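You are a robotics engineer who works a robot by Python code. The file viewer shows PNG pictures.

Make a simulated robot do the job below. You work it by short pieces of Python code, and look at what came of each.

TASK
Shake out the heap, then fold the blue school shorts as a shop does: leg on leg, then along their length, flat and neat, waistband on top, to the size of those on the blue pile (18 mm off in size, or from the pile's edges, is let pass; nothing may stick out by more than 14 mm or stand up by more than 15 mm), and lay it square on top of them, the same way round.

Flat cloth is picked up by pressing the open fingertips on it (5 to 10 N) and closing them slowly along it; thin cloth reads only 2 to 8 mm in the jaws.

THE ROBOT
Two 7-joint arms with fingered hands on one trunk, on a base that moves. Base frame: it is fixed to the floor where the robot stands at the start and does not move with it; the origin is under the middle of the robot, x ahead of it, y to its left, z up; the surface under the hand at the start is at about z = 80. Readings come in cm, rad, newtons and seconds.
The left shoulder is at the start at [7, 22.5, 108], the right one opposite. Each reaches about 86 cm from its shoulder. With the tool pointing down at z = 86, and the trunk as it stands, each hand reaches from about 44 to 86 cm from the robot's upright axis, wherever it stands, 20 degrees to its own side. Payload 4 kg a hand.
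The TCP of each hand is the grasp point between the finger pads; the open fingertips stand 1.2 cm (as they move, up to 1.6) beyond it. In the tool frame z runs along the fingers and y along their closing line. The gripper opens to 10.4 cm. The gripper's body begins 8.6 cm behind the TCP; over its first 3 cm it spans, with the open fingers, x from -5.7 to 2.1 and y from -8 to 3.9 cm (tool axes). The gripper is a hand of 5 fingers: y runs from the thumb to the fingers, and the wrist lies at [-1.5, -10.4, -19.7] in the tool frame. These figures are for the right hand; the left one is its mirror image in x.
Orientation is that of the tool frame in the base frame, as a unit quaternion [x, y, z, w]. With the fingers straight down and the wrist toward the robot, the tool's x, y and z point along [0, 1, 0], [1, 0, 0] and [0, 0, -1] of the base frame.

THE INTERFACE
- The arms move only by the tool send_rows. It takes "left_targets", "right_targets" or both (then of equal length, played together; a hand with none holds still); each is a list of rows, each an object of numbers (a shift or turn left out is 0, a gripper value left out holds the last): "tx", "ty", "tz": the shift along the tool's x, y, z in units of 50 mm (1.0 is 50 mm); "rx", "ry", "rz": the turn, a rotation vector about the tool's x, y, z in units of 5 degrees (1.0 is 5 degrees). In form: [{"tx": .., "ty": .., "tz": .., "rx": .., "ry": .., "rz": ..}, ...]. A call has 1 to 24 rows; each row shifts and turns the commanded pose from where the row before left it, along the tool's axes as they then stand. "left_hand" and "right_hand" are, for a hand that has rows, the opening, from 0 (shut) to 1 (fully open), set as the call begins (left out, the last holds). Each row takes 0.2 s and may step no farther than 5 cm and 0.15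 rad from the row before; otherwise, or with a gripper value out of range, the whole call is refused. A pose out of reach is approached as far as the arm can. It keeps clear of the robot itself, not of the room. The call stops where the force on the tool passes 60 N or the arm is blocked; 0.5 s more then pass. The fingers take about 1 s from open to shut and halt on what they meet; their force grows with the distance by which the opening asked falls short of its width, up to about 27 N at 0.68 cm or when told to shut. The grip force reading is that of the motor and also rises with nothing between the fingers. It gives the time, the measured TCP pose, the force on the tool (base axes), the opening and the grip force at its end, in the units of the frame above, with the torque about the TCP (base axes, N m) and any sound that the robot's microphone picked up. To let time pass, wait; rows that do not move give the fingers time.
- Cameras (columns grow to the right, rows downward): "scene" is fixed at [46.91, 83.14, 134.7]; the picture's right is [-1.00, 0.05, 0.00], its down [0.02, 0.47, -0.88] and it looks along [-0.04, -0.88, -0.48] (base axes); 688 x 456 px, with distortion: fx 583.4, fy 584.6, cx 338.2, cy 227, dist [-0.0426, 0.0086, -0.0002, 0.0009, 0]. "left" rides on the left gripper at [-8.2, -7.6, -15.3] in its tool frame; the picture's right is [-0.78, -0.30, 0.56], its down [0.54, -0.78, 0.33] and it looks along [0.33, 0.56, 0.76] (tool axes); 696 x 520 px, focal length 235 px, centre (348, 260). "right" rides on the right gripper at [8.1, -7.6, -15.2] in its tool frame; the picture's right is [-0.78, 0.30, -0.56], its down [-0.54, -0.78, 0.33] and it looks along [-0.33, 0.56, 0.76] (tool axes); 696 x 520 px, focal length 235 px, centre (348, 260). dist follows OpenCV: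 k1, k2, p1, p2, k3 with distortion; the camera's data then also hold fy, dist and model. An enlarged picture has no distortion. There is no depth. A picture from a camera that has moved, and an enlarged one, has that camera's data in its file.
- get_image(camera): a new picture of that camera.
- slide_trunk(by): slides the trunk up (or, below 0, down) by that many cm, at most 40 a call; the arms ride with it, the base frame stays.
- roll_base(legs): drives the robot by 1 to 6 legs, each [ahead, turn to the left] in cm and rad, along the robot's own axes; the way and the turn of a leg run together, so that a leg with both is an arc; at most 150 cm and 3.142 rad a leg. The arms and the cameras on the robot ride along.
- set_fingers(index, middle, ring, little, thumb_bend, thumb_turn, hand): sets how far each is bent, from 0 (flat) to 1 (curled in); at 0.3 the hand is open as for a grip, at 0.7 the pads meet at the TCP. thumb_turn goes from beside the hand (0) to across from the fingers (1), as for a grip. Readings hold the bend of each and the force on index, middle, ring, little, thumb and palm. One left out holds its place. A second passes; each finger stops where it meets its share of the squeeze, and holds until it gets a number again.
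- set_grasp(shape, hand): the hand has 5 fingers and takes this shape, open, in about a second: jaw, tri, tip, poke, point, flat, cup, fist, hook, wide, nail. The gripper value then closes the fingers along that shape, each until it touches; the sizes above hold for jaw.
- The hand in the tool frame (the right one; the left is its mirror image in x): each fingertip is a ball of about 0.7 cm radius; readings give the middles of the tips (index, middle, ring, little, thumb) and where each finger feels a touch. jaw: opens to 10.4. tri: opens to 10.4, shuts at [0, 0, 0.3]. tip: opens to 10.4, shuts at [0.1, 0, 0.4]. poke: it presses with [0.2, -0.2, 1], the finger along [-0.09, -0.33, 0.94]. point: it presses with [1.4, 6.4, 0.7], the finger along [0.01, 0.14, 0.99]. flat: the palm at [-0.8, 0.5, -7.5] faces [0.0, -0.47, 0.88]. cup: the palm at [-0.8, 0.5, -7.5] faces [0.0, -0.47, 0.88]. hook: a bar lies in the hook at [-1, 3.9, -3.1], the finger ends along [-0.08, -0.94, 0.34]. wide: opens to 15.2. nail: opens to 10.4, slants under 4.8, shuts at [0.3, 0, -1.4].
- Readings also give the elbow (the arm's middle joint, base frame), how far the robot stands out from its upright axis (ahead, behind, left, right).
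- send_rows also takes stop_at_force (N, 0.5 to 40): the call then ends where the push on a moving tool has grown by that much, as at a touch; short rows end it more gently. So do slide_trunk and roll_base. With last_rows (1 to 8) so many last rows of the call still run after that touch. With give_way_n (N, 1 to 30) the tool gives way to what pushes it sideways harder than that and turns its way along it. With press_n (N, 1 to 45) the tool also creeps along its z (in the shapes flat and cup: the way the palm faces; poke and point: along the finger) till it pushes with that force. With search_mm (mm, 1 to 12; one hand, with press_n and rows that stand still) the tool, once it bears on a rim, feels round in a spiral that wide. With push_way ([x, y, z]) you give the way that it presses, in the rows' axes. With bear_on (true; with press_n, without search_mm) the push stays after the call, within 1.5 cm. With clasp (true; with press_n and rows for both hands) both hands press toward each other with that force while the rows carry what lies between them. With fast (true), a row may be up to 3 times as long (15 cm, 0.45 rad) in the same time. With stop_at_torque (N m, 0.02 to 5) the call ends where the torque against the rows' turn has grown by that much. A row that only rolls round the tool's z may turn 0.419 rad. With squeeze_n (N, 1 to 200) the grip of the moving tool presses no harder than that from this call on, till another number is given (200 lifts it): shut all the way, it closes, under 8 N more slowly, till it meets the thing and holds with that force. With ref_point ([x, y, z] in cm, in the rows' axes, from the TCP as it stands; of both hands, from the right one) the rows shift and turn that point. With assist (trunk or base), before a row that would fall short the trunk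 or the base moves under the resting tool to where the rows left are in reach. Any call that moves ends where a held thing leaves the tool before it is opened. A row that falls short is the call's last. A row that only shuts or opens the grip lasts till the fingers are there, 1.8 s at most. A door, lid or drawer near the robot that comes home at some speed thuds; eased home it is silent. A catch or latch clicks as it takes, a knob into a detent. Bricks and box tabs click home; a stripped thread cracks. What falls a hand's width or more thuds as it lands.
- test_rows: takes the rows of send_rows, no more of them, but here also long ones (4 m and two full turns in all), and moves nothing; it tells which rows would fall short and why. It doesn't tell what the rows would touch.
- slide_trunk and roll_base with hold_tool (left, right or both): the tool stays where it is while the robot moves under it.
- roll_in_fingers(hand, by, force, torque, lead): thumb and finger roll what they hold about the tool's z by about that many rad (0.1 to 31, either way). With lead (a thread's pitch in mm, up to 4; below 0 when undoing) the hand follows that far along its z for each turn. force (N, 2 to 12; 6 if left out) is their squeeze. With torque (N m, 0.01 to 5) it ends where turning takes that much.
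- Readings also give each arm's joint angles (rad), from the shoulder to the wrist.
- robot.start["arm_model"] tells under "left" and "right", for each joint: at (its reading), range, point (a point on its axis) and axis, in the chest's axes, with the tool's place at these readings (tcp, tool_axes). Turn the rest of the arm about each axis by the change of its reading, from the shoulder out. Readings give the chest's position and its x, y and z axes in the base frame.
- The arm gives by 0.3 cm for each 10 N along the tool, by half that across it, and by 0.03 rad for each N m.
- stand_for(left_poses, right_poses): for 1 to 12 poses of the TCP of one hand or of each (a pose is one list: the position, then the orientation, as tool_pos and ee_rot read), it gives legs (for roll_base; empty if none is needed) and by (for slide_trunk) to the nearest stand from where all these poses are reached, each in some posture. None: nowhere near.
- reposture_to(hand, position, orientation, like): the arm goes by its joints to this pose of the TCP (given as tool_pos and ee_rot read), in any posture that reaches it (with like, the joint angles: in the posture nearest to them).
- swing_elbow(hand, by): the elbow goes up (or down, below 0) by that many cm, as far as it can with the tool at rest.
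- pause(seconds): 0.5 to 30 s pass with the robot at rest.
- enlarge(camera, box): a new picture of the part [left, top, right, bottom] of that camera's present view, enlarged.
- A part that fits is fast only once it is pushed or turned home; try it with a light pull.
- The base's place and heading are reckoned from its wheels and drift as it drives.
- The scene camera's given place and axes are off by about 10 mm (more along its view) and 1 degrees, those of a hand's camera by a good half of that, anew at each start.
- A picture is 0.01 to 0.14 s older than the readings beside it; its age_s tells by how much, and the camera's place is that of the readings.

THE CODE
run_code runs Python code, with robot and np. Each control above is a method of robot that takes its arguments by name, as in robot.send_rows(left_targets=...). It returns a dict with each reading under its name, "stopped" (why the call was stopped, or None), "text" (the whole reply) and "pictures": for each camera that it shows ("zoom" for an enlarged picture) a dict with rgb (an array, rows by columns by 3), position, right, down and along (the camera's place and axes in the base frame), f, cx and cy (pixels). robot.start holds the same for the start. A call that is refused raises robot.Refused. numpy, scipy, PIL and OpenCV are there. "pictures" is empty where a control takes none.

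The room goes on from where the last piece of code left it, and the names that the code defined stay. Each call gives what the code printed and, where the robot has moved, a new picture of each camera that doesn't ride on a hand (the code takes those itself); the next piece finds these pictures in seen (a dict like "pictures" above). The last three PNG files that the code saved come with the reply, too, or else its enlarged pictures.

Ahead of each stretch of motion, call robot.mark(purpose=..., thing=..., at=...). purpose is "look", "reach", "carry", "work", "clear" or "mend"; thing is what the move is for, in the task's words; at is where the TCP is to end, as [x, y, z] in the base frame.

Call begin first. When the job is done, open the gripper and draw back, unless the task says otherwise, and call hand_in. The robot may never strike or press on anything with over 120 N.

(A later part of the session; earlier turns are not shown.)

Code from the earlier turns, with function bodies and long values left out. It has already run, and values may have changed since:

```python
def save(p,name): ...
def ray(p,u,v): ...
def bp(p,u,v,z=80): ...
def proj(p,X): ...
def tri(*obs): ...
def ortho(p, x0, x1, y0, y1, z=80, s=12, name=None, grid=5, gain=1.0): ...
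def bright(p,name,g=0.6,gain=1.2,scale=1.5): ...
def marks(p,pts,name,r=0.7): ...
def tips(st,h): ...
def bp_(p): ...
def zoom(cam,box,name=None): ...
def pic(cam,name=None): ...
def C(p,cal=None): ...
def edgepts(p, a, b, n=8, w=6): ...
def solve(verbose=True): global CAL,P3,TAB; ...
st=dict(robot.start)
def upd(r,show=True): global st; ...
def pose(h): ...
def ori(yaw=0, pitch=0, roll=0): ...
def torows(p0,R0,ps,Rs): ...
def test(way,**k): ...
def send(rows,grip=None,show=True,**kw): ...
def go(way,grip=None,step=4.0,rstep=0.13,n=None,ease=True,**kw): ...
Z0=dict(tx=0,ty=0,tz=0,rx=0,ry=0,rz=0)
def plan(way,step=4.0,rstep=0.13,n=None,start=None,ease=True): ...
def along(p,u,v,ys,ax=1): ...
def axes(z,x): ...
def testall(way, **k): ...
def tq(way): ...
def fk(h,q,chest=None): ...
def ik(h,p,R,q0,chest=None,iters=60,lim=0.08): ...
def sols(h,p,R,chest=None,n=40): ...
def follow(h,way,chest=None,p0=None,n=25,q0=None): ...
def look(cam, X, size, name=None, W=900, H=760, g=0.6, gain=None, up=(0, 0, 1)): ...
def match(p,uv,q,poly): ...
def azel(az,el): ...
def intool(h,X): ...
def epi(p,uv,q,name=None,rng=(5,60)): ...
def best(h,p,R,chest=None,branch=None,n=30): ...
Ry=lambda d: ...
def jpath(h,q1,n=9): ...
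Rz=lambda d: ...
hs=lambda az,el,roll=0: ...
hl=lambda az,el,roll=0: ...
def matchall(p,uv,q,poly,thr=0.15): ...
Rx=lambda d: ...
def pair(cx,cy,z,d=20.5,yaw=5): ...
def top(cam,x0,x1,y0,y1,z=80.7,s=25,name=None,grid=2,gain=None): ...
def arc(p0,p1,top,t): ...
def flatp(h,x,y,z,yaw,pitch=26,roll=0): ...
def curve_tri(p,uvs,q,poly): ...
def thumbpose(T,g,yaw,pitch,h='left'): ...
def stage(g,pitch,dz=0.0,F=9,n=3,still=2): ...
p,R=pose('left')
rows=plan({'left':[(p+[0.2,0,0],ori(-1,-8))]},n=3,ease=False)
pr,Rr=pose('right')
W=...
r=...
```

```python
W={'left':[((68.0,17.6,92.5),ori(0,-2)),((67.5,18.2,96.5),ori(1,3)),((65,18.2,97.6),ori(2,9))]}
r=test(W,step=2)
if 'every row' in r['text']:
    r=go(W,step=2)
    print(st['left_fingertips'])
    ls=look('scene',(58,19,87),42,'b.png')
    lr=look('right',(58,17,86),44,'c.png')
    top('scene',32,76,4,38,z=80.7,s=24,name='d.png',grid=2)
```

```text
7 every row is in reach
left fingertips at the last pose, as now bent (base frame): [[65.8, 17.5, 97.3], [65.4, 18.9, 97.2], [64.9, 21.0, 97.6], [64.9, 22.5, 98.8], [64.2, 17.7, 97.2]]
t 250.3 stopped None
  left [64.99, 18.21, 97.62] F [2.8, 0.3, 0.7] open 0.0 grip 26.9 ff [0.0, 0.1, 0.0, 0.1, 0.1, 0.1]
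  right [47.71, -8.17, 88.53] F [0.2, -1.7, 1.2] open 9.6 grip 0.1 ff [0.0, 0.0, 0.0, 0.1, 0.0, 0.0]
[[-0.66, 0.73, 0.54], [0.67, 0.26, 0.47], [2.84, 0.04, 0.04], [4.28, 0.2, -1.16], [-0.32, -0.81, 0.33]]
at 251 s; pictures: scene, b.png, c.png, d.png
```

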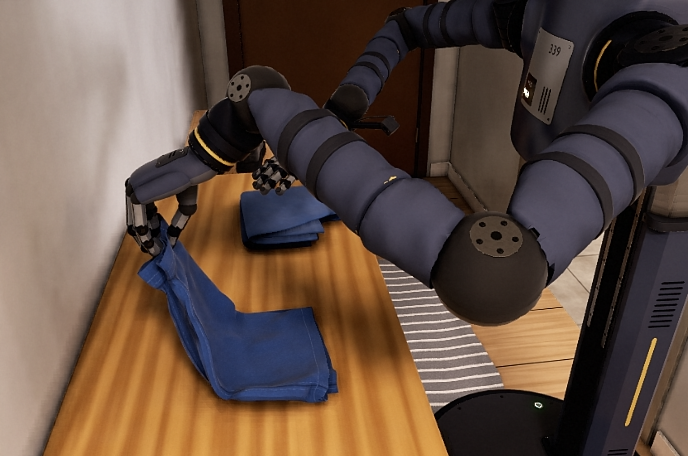

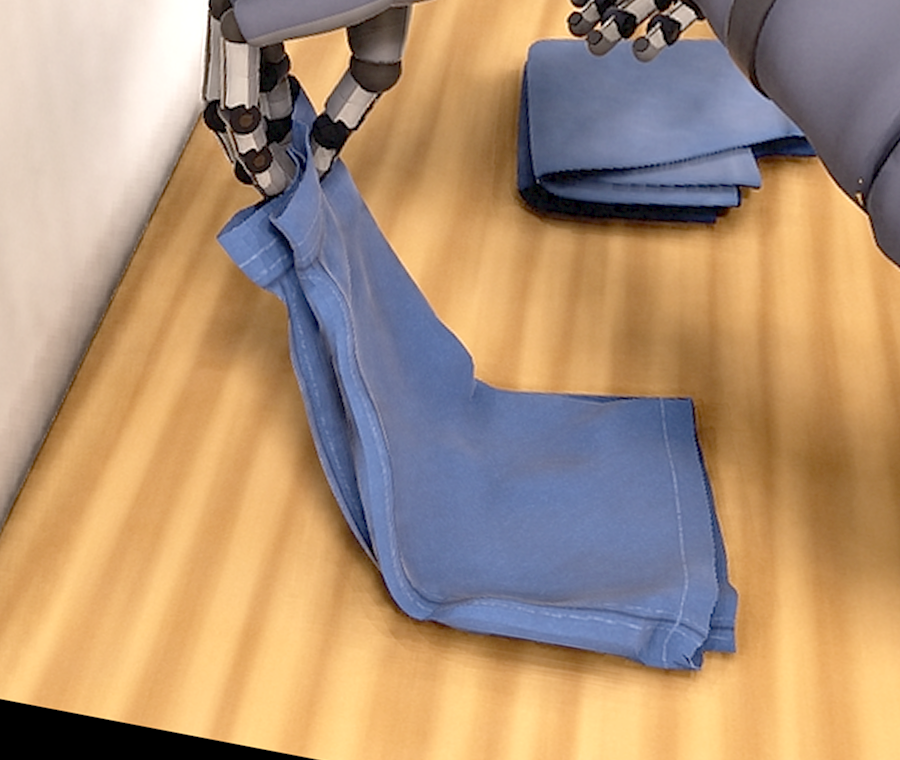

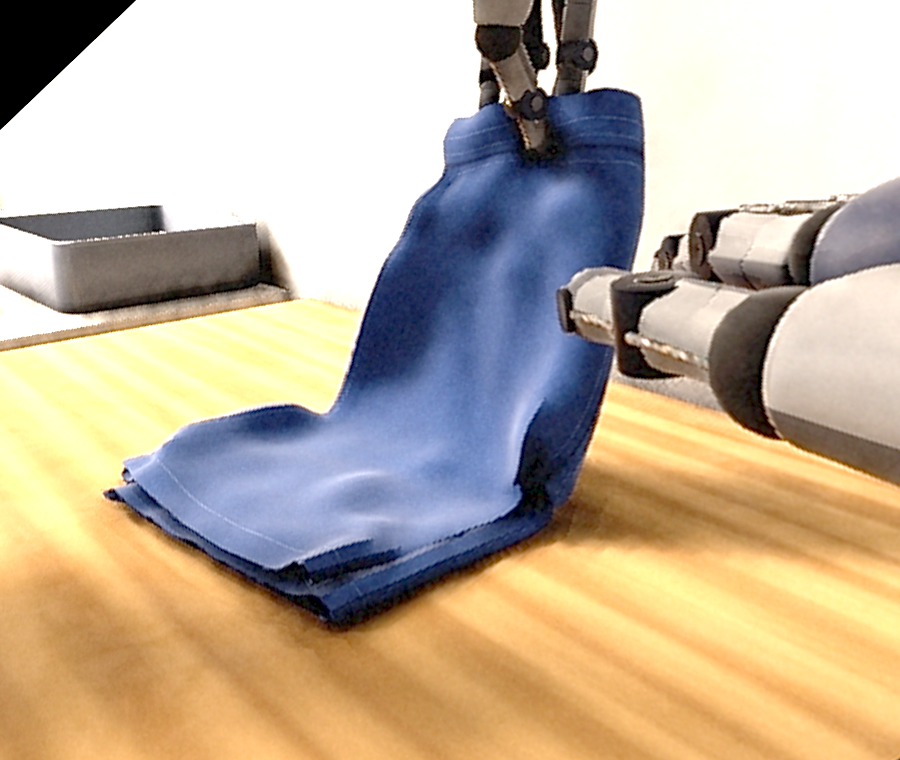

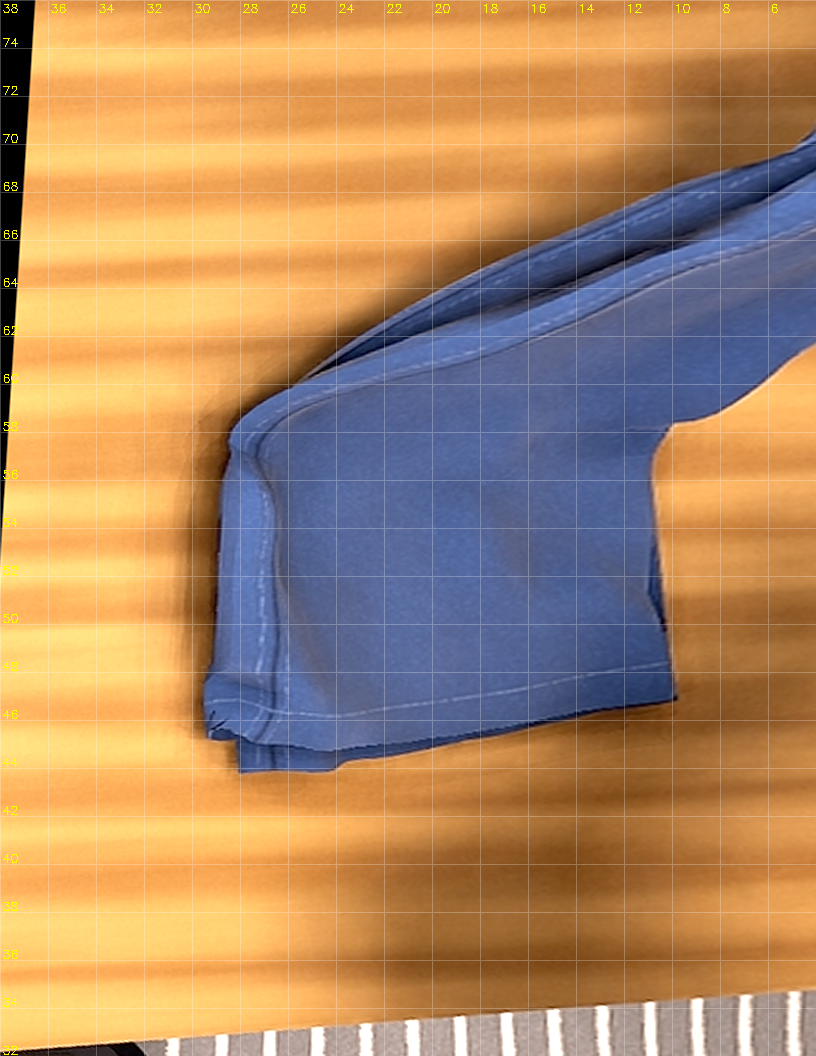

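```python
ls=look('scene',(54,19,84),30,'b.png')
lr=look('right',(53,17,83),28,'c.png')
ll=look('left',(65,17,96),24,'d.png')
```

```text
at 251 s; pictures: b.png, c.png, d.png
```

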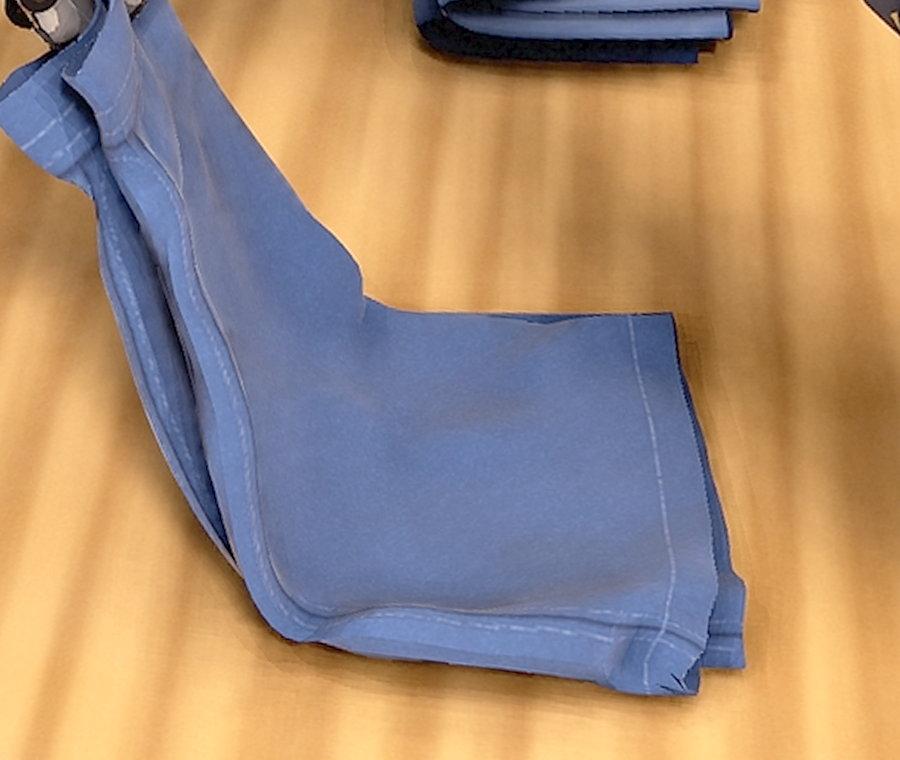

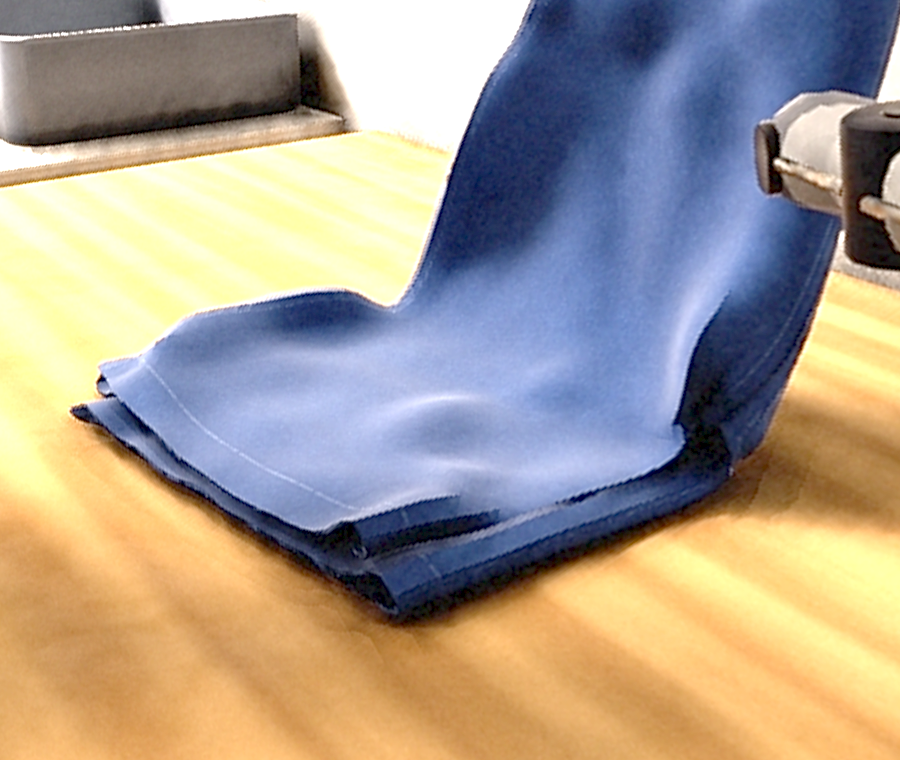

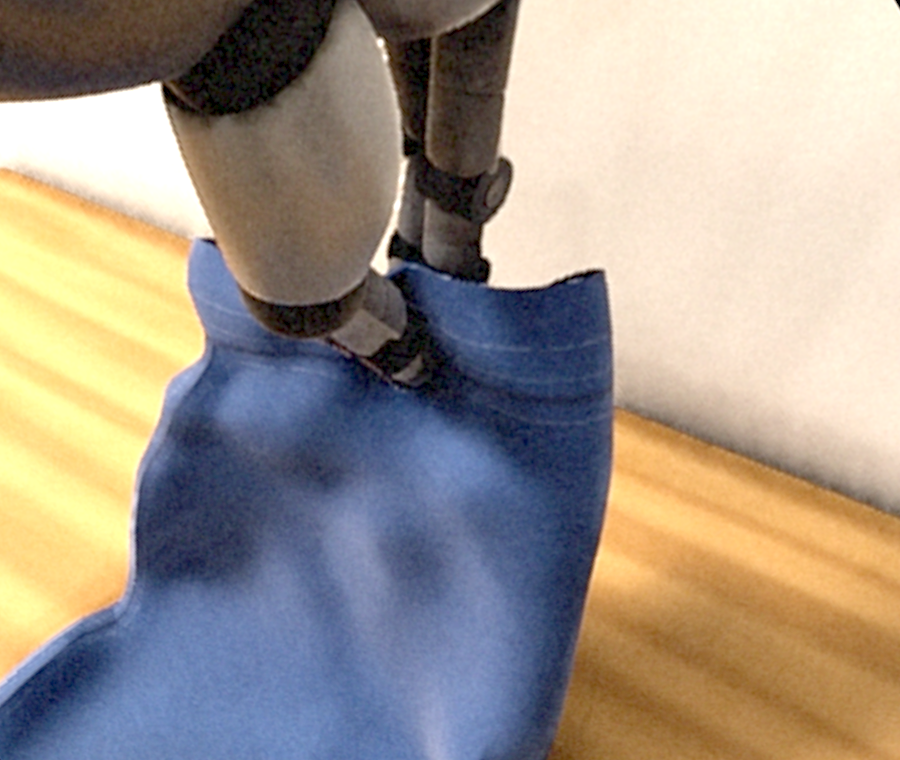

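```python
A=tri((ls,671,314),(lr,340,525)); print('top inner hem',A)
B=tri((ls,675,314),(lr,392,600)); print('bottom inner hem',B)
Cc=tri((ls,744,667),(lr,70,412)); print('bottom outer hem',Cc)
D=tri((ls,698,690),(lr,100,375)); print('top outer hem',D)
print('crotch',tri((ls,362,295),(lr,682,428)))
print('side kink',tri((ls,305,630),(lr,395,308)))
ls2=look('scene',(65,17,96),24,'b.png'); lr2=look('right',(65,17,96),24,'c.png')
```

```text
top inner hem (array([46.7 , 12.07, 82.17]), [0.16, 0.16])
bottom inner hem (array([46.8 , 10.03, 80.81]), [0.1, 0.1])
bottom outer hem (array([43.85, 27.39, 80.08]), [0.07, 0.07])
top outer hem (array([45.36, 28.96, 80.53]), [0.18, 0.18])
crotch (array([58.06, 11.93, 82.08]), [0.04, 0.04])
side kink (array([57.47, 28.32, 81.02]), [0.0, 0.0])
at 251 s; pictures: b.png, c.png
```

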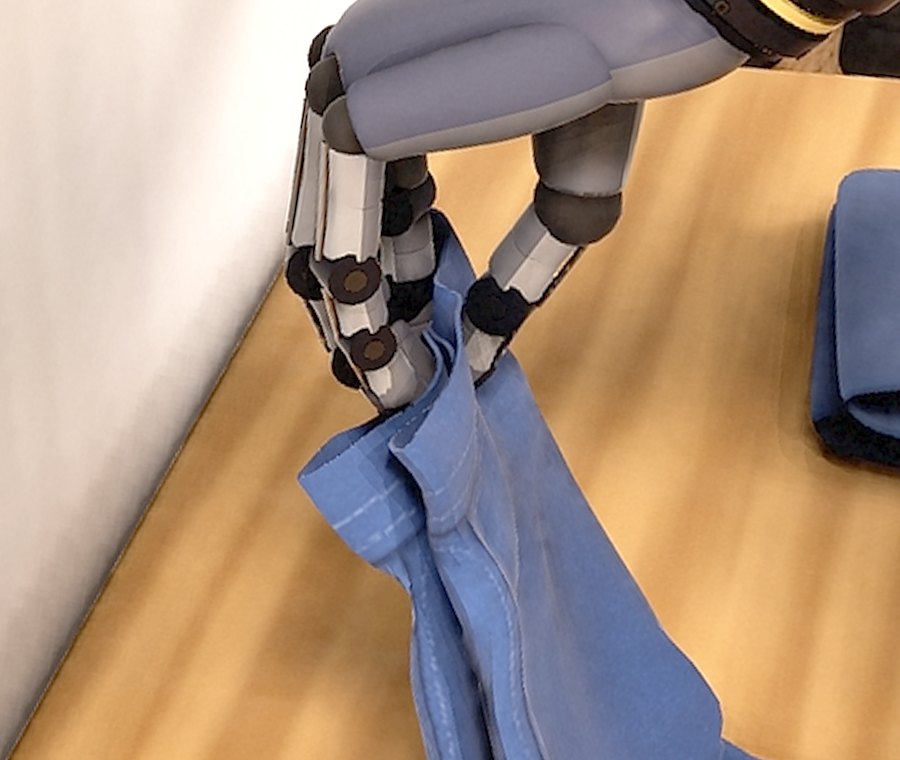

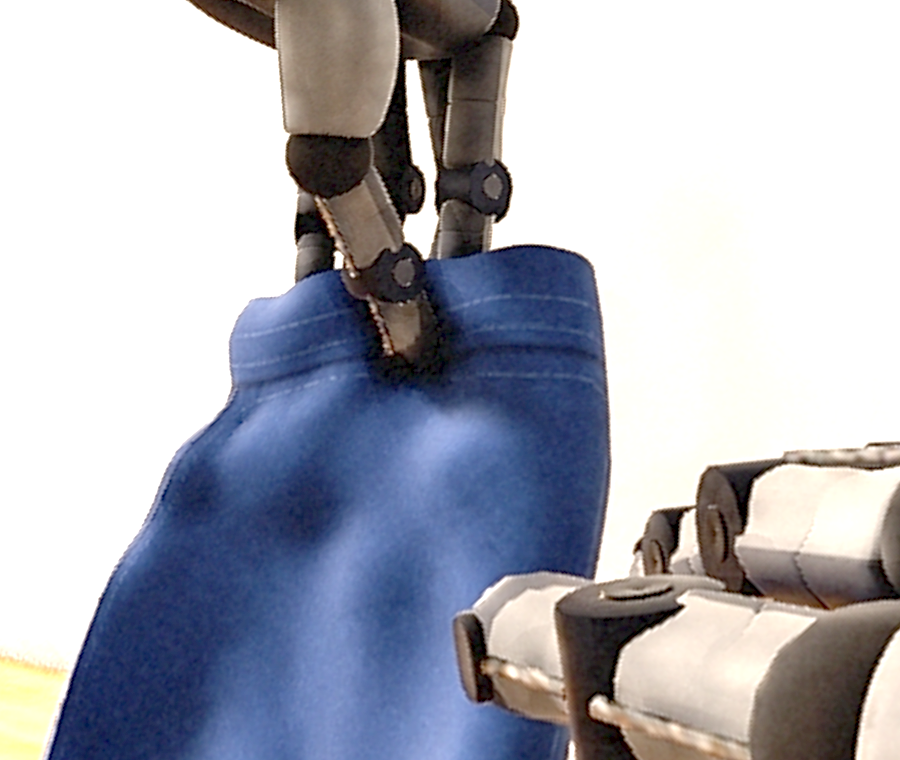

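```python
O=np.array([46.8,10.03]); yw=9.6
def cf(l,s,z,O_=None,yw_=None):
    a=np.radians(yw if yw_ is None else yw_); o=O if O_ is None else O_
    return np.array([o[0]+l*np.cos(a)-s*np.sin(a),o[1]+l*np.sin(a)+s*np.cos(a),z])
W={'left':[(cf(12.5,4.6,98.0),ori(7,17)),(cf(5.6,4.4,96.0),ori(9.6,28)),(cf(0.2,4.3,91.5),ori(9.6,38)),(cf(-2.4,4.3,86.5),ori(9.6,44))]}
robot.mark(purpose='work',thing='blue school shorts',at=[float(v) for v in cf(-3.4,4.3,83)])
r=test(W,step=2.5)
if 'every row' in r['text']:
    r=go(W,step=2.5)
    print(st['left_fingertips'],st['left_joint angles'],st['left_elbow'])
    ls=look('scene',(52,18,83),32,'b.png')
    lr=look('right',(52,16,83),32,'c.png')
    ll=look('left',(50,16,83),32,'d.png')
```

```text
12 every row is in reach
left fingertips at the last pose, as now bent (base frame): [[44.7, 13.2, 86.7], [44.2, 14.6, 86.4], [43.3, 16.6, 86.5], [42.3, 17.9, 87.5], [43.4, 13.3, 85.8]]
t 253.6 stopped None
  left [43.68, 13.76, 86.53] F [1.0, -1.3, 1.5] open 0.0 grip 27.0 ff [0.0, 0.0, 0.1, 0.1, 0.0, 0.0]
  right [47.67, -8.19, 88.57] F [-0.1, -1.6, 1.4] open 9.6 grip 0.0 ff [0.1, 0.1, 0.0, 0.0, 0.0, 0.1]
[[-0.72, 0.71, 0.61], [0.71, 0.3, 0.55], [2.84, 0.04, 0.04], [4.28, 0.2, -1.16], [-0.42, -0.73, 0.33]] [0.667, 0.714, -1.66, 2.286, -0.792, -1.785, 1.644] [23.1, 42.6, 96.3]
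at 254 s; pictures: scene, b.png, c.png, d.png
```

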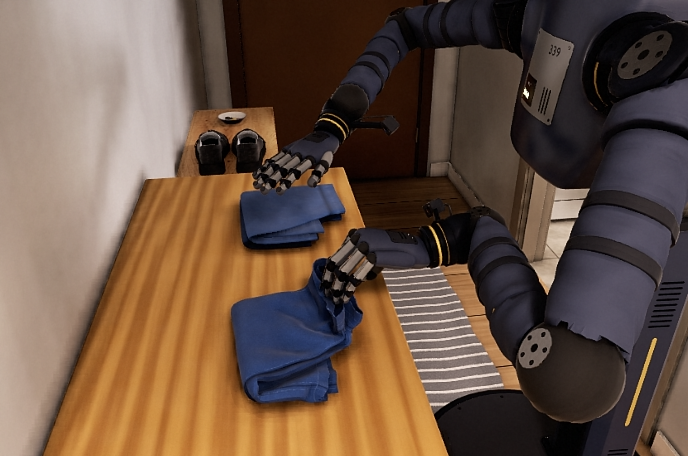

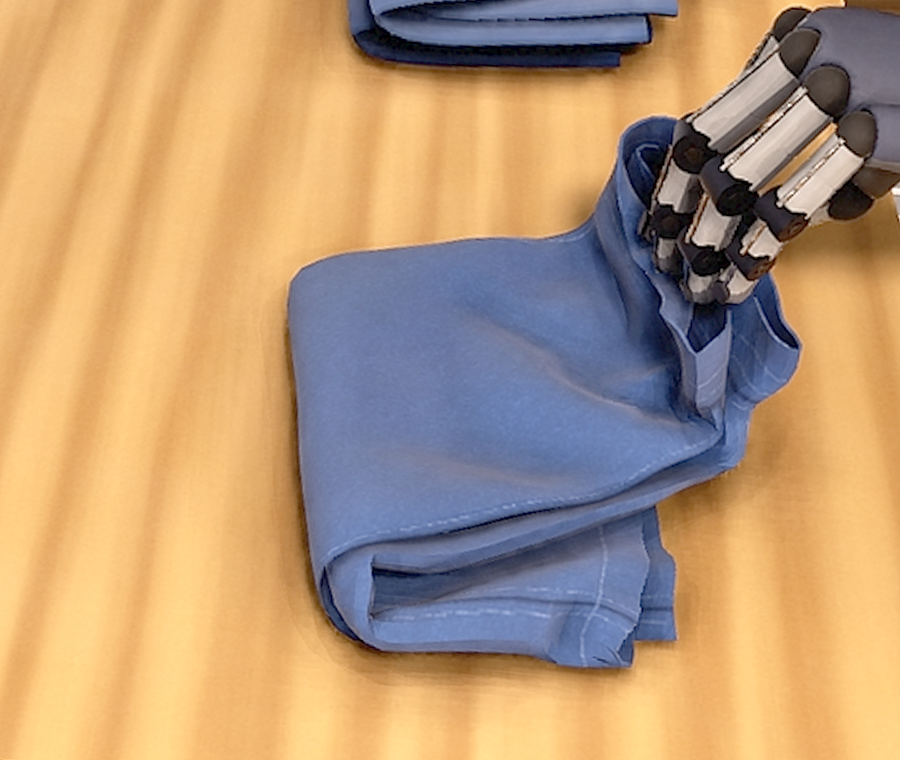

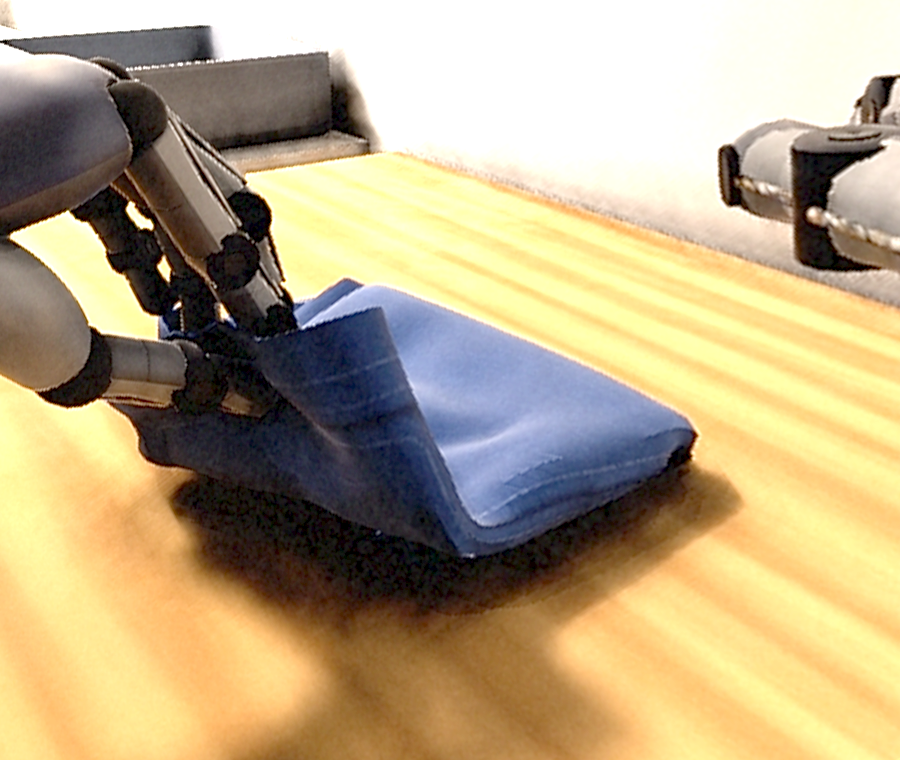

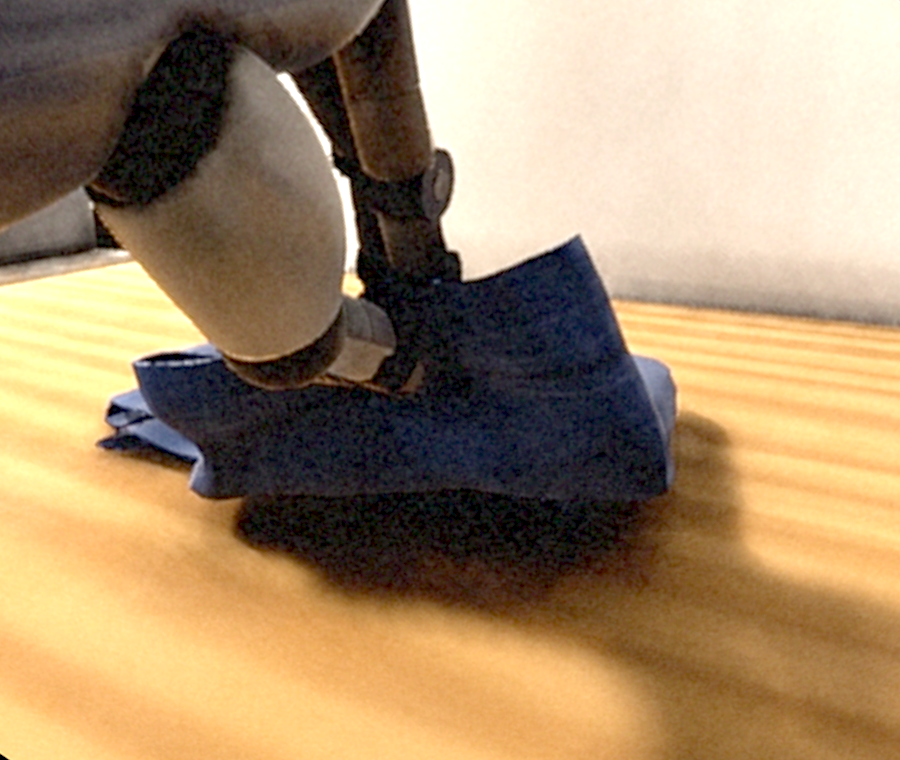

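```python
def tocf(X,O_=None,yw_=None):
    a=np.radians(yw if yw_ is None else yw_); o=O if O_ is None else O_; d=np.array(X[:2])-o
    return np.array([d[0]*np.cos(a)+d[1]*np.sin(a),-d[0]*np.sin(a)+d[1]*np.cos(a),X[2]]).round(2)
for n,o in dict(foldR=((ls,300,270),(lr,694,432)),foldL=((ls,328,560),(lr,372,287)),kinkR=((ls,590,225),(lr,478,535)),cornerR=((ls,650,118),(lr,381,307),(ll,579,236)),
                innerL=((ls,800,345),(ll,134,361))).items():
    X,e=tri(*o); print(n,X.round(2),e,tocf(X))
print('outer bottom hem',tocf(bp(ls,676,640,80.1)),'outer top hem',tocf(bp(ls,632,666,80.5)))
print('fold bottom left',tocf(bp(ls,345,638,80.5)))
top('scene',36,68,2,34,z=82.5,s=26,name='d.png',grid=2)
```

```text
foldR [58.42 10.17 81.79] [0.07, 0.07] [11.49 -1.8  81.79]
foldL [55.07 27.41 82.62] [0.16, 0.16] [11.05 15.76 82.62]
kinkR [47.45  7.25 82.63] [0.08, 0.08] [ 0.18 -2.85 82.63]
cornerR [45.57  9.64 89.02] [0.23, 0.34, 0.2] [-1.27 -0.18 89.02]
innerL [39.89 18.99 86.02] [0.09, 0.09] [-5.32  9.99 86.02]
outer bottom hem [-0.09 17.71 80.1 ] outer top hem [ 1.6  19.16 80.5 ]
fold bottom left [10.76 17.1  80.5 ]
at 254 s; pictures: d.png
```

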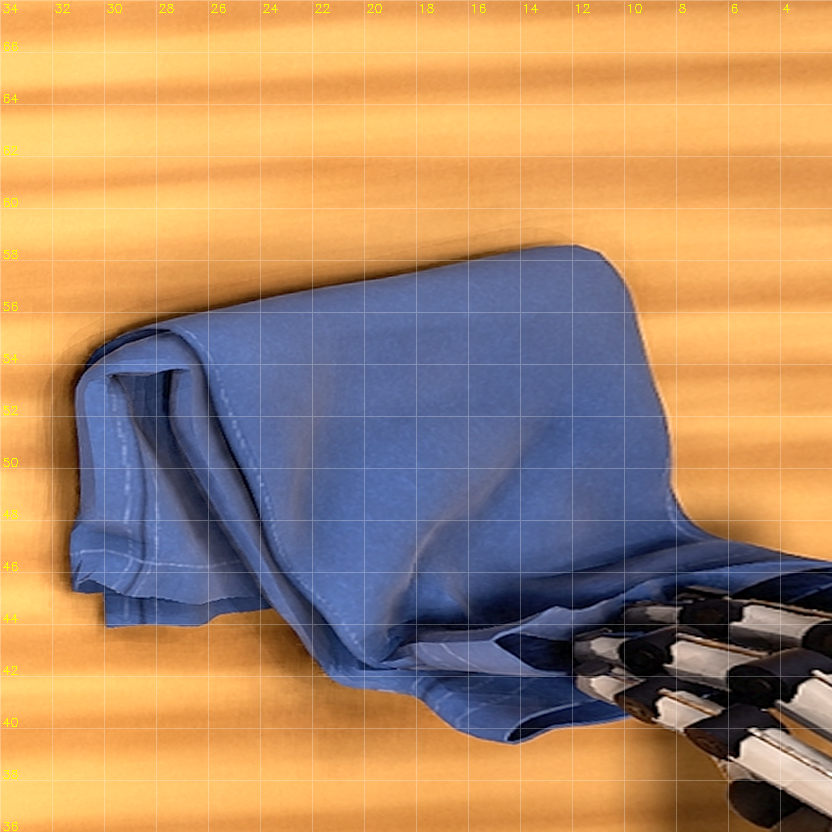

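```python
LT=np.array([-5.56,7.55,-3.73])
def littlep(l,s,z,yaw,pitch=22,roll=3):
    R=ori(yaw,pitch,roll); return cf(l,s,z)-R.apply(LT),R
robot.mark(purpose='mend',thing='fold line of the blue school shorts',at=[float(v) for v in littlep(12.1,3.5,81.2,100)[0]])
W={'left':[(cf(-1.0,4.3,93),ori(9.6,37)),(cf(5.0,4.3,97.6),ori(9.6,26)),(cf(11.8,4.3,99.0),ori(9.6,13)),(cf(19.0,4.3,97.3),ori(9.6,1)),(cf(23.6,4.3,93.8),ori(9.6,-6))],
   'right':[littlep(6,-17,94,62),littlep(7,-15,92,74),littlep(8,-12,90,86),littlep(9,-6,87.5,96),littlep(10,0,86,100)]}
r=test(W,step=3)
follow('right',W['right']+[littlep(12.1,3.5,81.2,100),littlep(12.1,-7,82.5,100)])
```

```text
13 every row is in reach
left fingertips at the last pose, as now bent (base frame): [[70.2, 17.6, 93.1], [69.5, 18.9, 93.2], [68.9, 21.0, 93.8], [69.0, 22.5, 95.0], [68.8, 17.7, 93.6]]
right fingertips at the last pose, as now bent (base frame): [[49.7, 12.8, 86.0], [51.7, 14.2, 85.8], [54.1, 13.7, 85.7], [56.7, 11.7, 85.9], [47.7, 7.8, 86.7]]
   right [47.73 -7.92 88.01] q [ 1.65  0.91 -2.17  2.01  0.93 -0.04  0.51] elbow [ 28.51 -47.64 117.61] wrist [ 41.7  -24.05 102.29] err 0.0
   right [49.01 -7.36 86.01] q [ 1.82  0.67 -2.49  1.8   0.72  0.34  0.76] elbow [ 33.13 -42.2  121.98] wrist [ 46.47 -24.39 100.29] err 0.0
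   right [50.43 -5.65 84.01] q [ 1.74  0.53 -2.49  1.56  0.48  0.58  0.95] elbow [ 36.   -38.05 120.52] wrist [ 51.49 -22.84  98.29] err 0.0
   right [51.41 -0.57 81.51] q [ 1.64  0.31 -2.48  1.31  0.44  0.75  0.99] elbow [ 38.8  -31.57 117.82] wrist [ 55.44 -17.32  95.79] err 0.0
   right [51.84  5.16 80.01] q [ 1.57  0.15 -2.46  1.14  0.43  0.8   1.03] elbow [ 39.84 -26.13 115.48] wrist [ 57.02 -11.26  94.29] err 0.0
   right [53.33  8.96 75.21] q [ 1.39 -0.01 -2.46  0.82  0.43  0.88  1.07] elbow [ 39.22 -20.97 109.75] wrist [58.51 -7.46 89.49] err 0.0
   right [55.08 -1.39 76.51] q [ 1.45  0.19 -2.48  0.88  0.38  1.    1.01] elbow [ 39.22 -27.49 111.5 ] wrist [ 60.26 -17.82  90.79] err 0.0
at 254 s; pictures: scene
```

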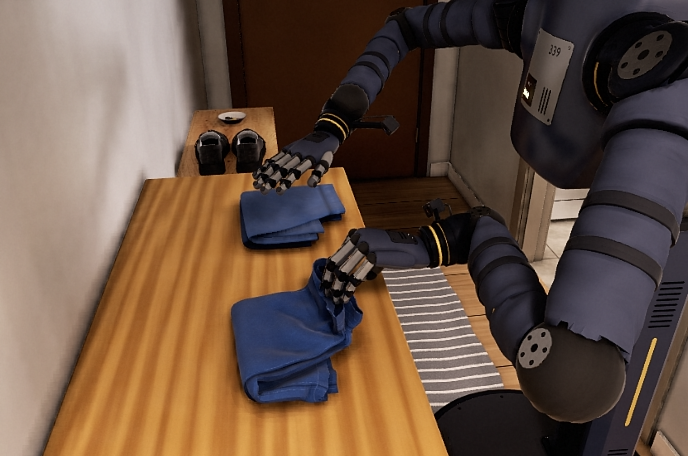

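```python
r=go(W,step=3)
print(st['left_fingertips'],st['right_joint angles'],tips(st,'right').round(1))
ls=look('scene',(56,18,85),36,'b.png')
lr=look('right',(55,16,83),30,'c.png')
top('scene',36,72,2,34,z=80.7,s=26,name='d.png',grid=2)
```

```text
t 256.8 stopped None
  left [69.39, 18.22, 93.73] F [0.6, 0.4, 1.8] open 0.0 grip 27.2 ff [0.1, 0.0, 0.1, 0.0, 0.1, 0.0]
  right [51.9, 5.15, 79.99] F [0.7, -5.2, 1.2] open 9.6 grip 0.0 ff [0.0, 0.1, 0.0, 0.0, 0.0, 0.1]
[[-0.72, 0.7, 0.49], [0.67, 0.35, 0.49], [2.84, 0.04, 0.04], [4.28, 0.2, -1.16], [-0.38, -0.79, 0.26]] [1.489, 0.225, -2.26, 1.134, 0.133, 0.761, 1.204] [[49.6 12.9 85.9]
 [51.6 14.4 85.8]
 [54.1 13.8 85.7]
 [56.7 11.7 85.8]
 [47.6  7.9 86.6]]
at 257 s; pictures: scene, b.png, c.png, d.png
```

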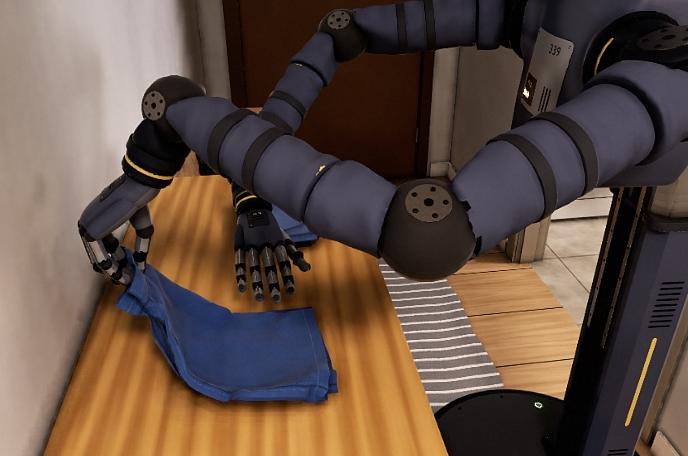

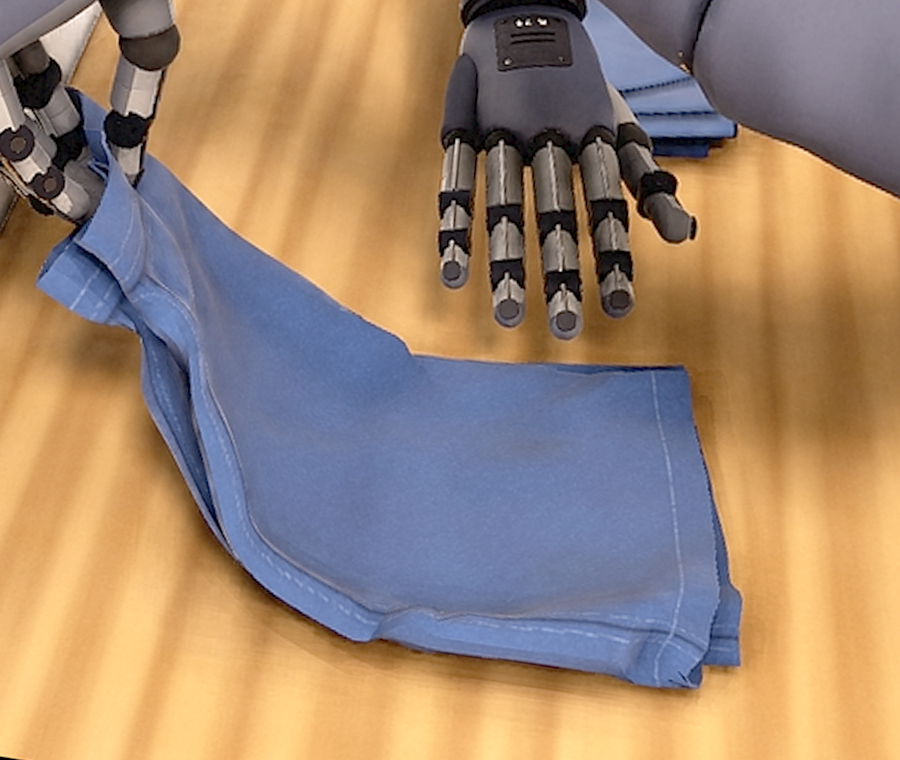

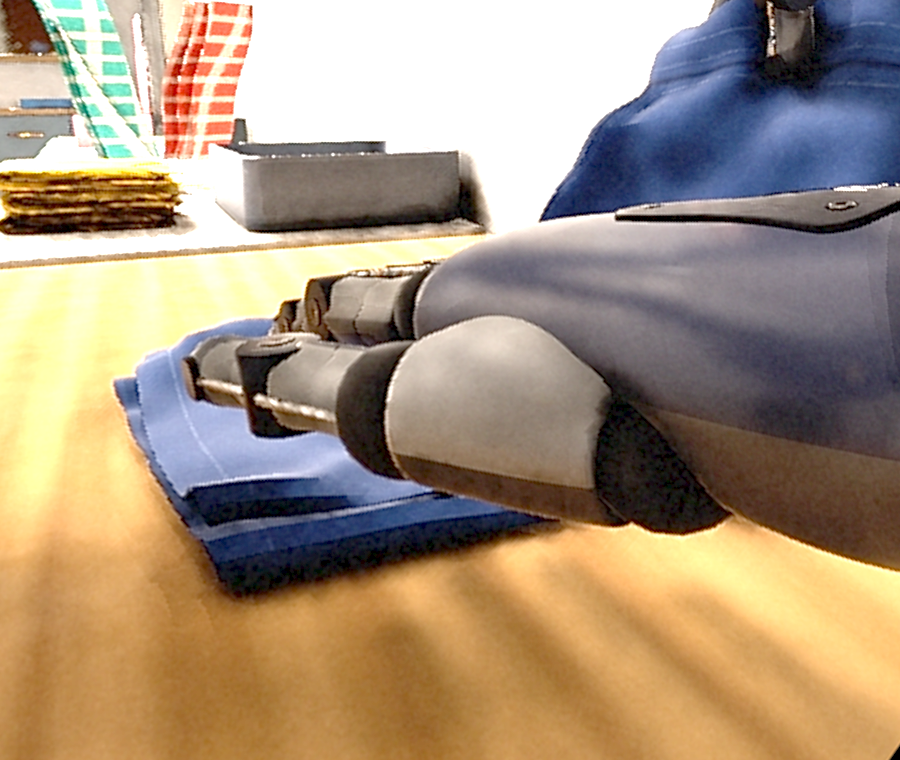

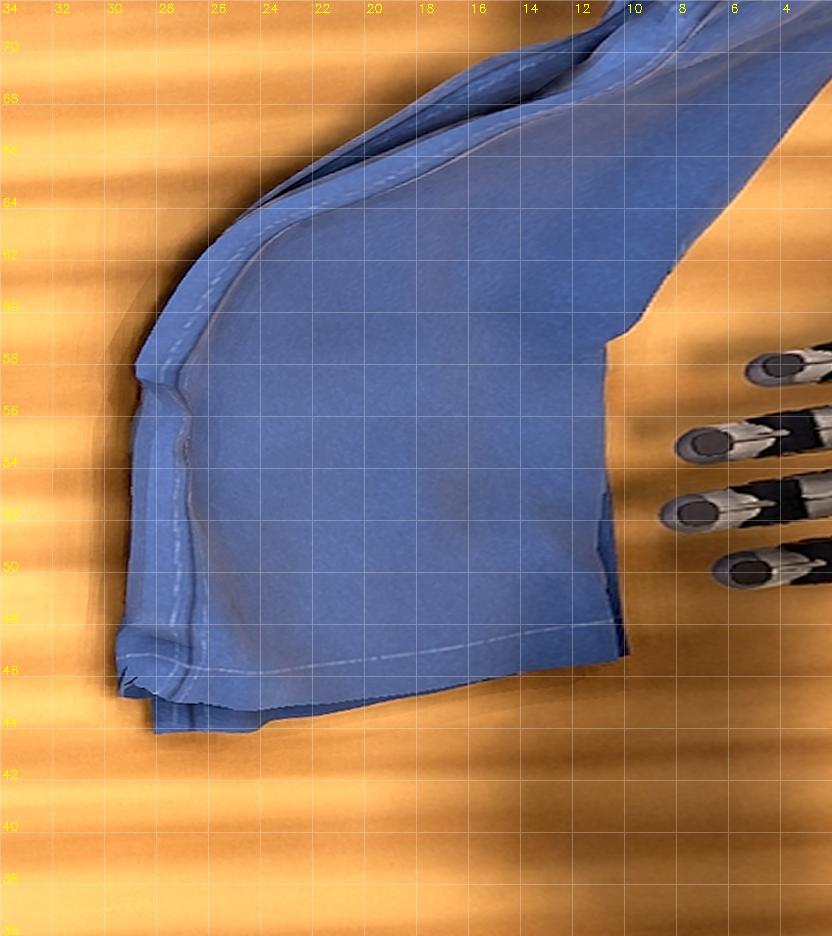

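```python
W={'left':[(cf(23.2,4.3,93.5),ori(9.6,-5)),(cf(22.8,4.3,93.5),ori(9.6,-4))],
   'right':[littlep(11.8,4.2,84,100),littlep(12.3,4.5,81.6,100)]}
r=go(W,step=2)
r=send({'right':[Z0]*4},press_n=6)
print([tocf(t) for t in tips(st,'right')],st['right_joint angles'])
ls=look('scene',(56,18,85),36,'b.png')
lr=look('right',(55,14,83),30,'c.png')
```

```text
t 258.7 stopped None
  left [68.54, 18.06, 93.56] F [0.9, 0.8, 0.2] open 0.0 grip 27.0 ff [0.0, 0.0, 0.0, 0.0, 0.0, 0.0]
  right [53.47, 9.97, 75.67] F [-0.6, -3.5, 2.2] open 9.6 grip 0.2 ff [0.0, 0.0, 0.0, 0.1, 0.0, 0.1]
t 259.7 stopped None
  left [68.58, 18.08, 93.54] F [0.9, 1.7, 0.2] open 0.0 grip 27.0 ff [0.0, 0.2, 0.1, 0.0, 0.1, 0.0]
  right [53.46, 9.96, 75.31] F [0.7, -3.0, 4.7] open 9.6 grip 0.1 ff [0.0, 0.0, 0.1, 0.0, 0.1, 0.1]
[array([ 5.55,  6.77, 81.28]), array([ 7.77,  7.89, 81.2 ]), array([10.01,  6.93, 81.11]), array([12.3 ,  4.45, 81.28]), array([ 2.73,  2.32, 81.98])] [1.286, 0.058, -2.135, 0.794, -0.005, 0.845, 1.25]
at 260 s; pictures: scene, b.png, c.png
```

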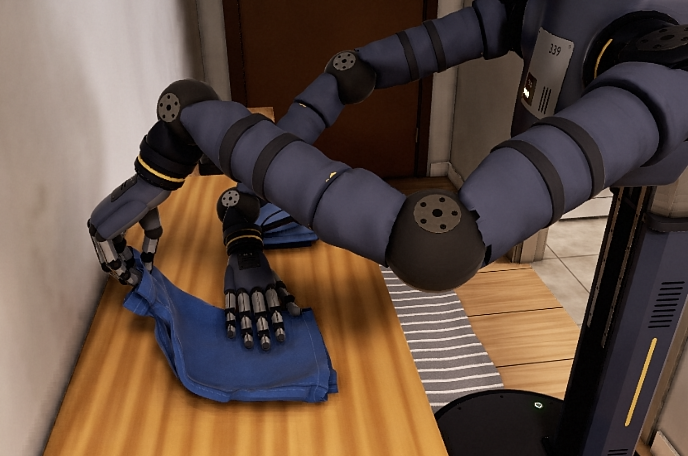

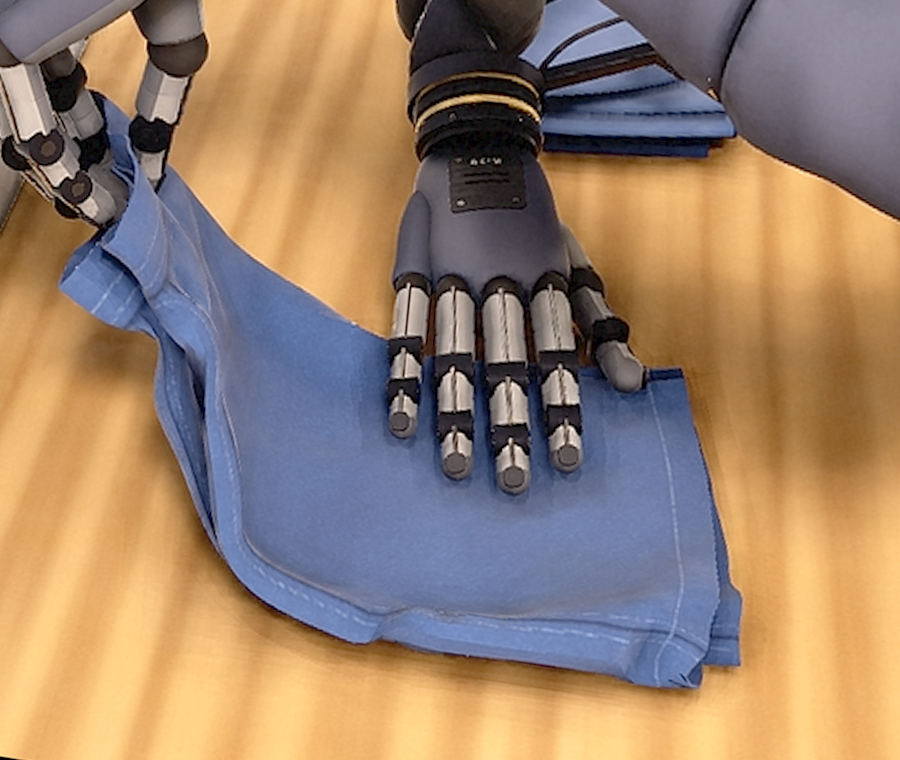

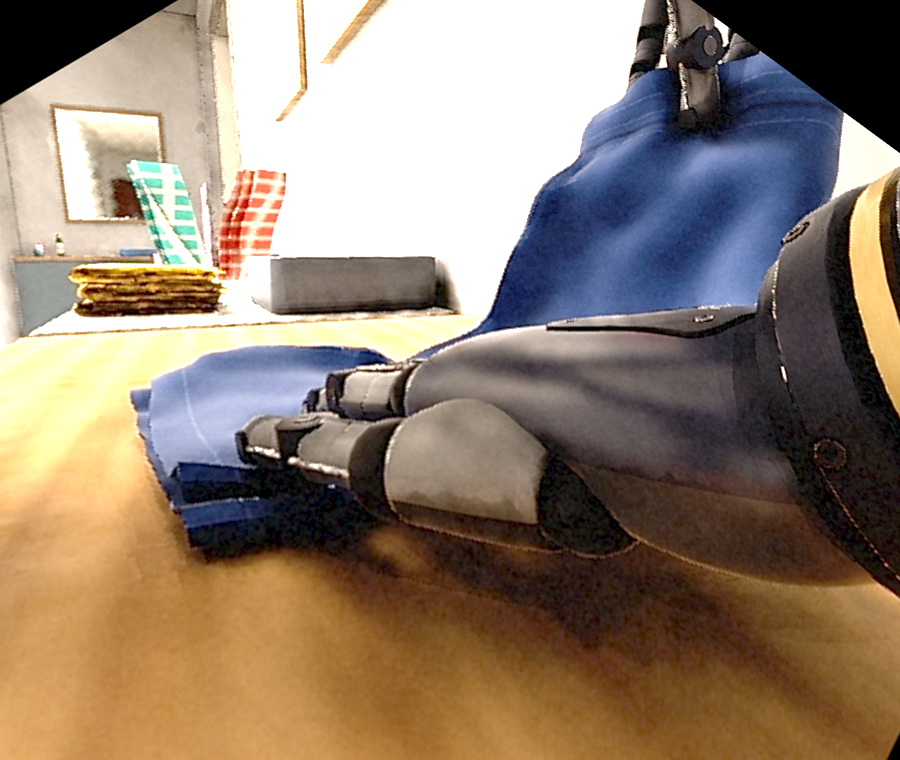

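```python
robot.mark(purpose='work',thing='blue school shorts',at=[float(v) for v in cf(-2.8,4.3,83)])
W={'left':[(cf(20.5,4.3,96.4),ori(9.6,-2)),(cf(13.5,4.3,98.1),ori(9.6,8)),(cf(5.2,4.3,96.1),ori(9.6,28)),(cf(0.1,4.3,91.5),ori(9.6,43)),(cf(-2.0,4.3,87.4),ori(9.6,50))]}
r=test(W,step=3)
if 'every row' in r['text']:
    r=go(W,step=3)
    print(st['left_fingertips'],st['left_joint angles'],st['left_elbow'])
    ls=look('scene',(52,18,83),32,'b.png')
    lr=look('right',(50,14,84),28,'c.png')
    ll=look('left',(50,16,83),32,'d.png')
```

```text
12 every row is in reach
left fingertips at the last pose, as now bent (base frame): [[45.1, 13.3, 87.6], [44.6, 14.7, 87.3], [43.6, 16.6, 87.4], [42.6, 18.0, 88.3], [43.9, 13.4, 86.6]]
t 262.6 stopped None
  left [44.07, 13.87, 87.3] F [2.5, -0.4, 1.5] open 0.0 grip 27.2 ff [0.0, 0.0, 0.0, 0.0, 0.0, 0.0]
  right [53.42, 9.89, 75.32] F [-1.7, -3.2, 2.5] open 9.6 grip 0.1 ff [0.1, 0.1, 0.0, 0.0, 0.0, 0.1]
[[-0.72, 0.7, 0.49], [0.75, 0.34, 0.54], [2.84, 0.04, 0.04], [4.28, 0.2, -1.16], [-0.43, -0.64, 0.28]] [0.59, 0.709, -1.618, 2.244, -0.949, -1.751, 1.627] [21.6, 42.5, 95.2]
at 263 s; pictures: scene, b.png, c.png, d.png
```

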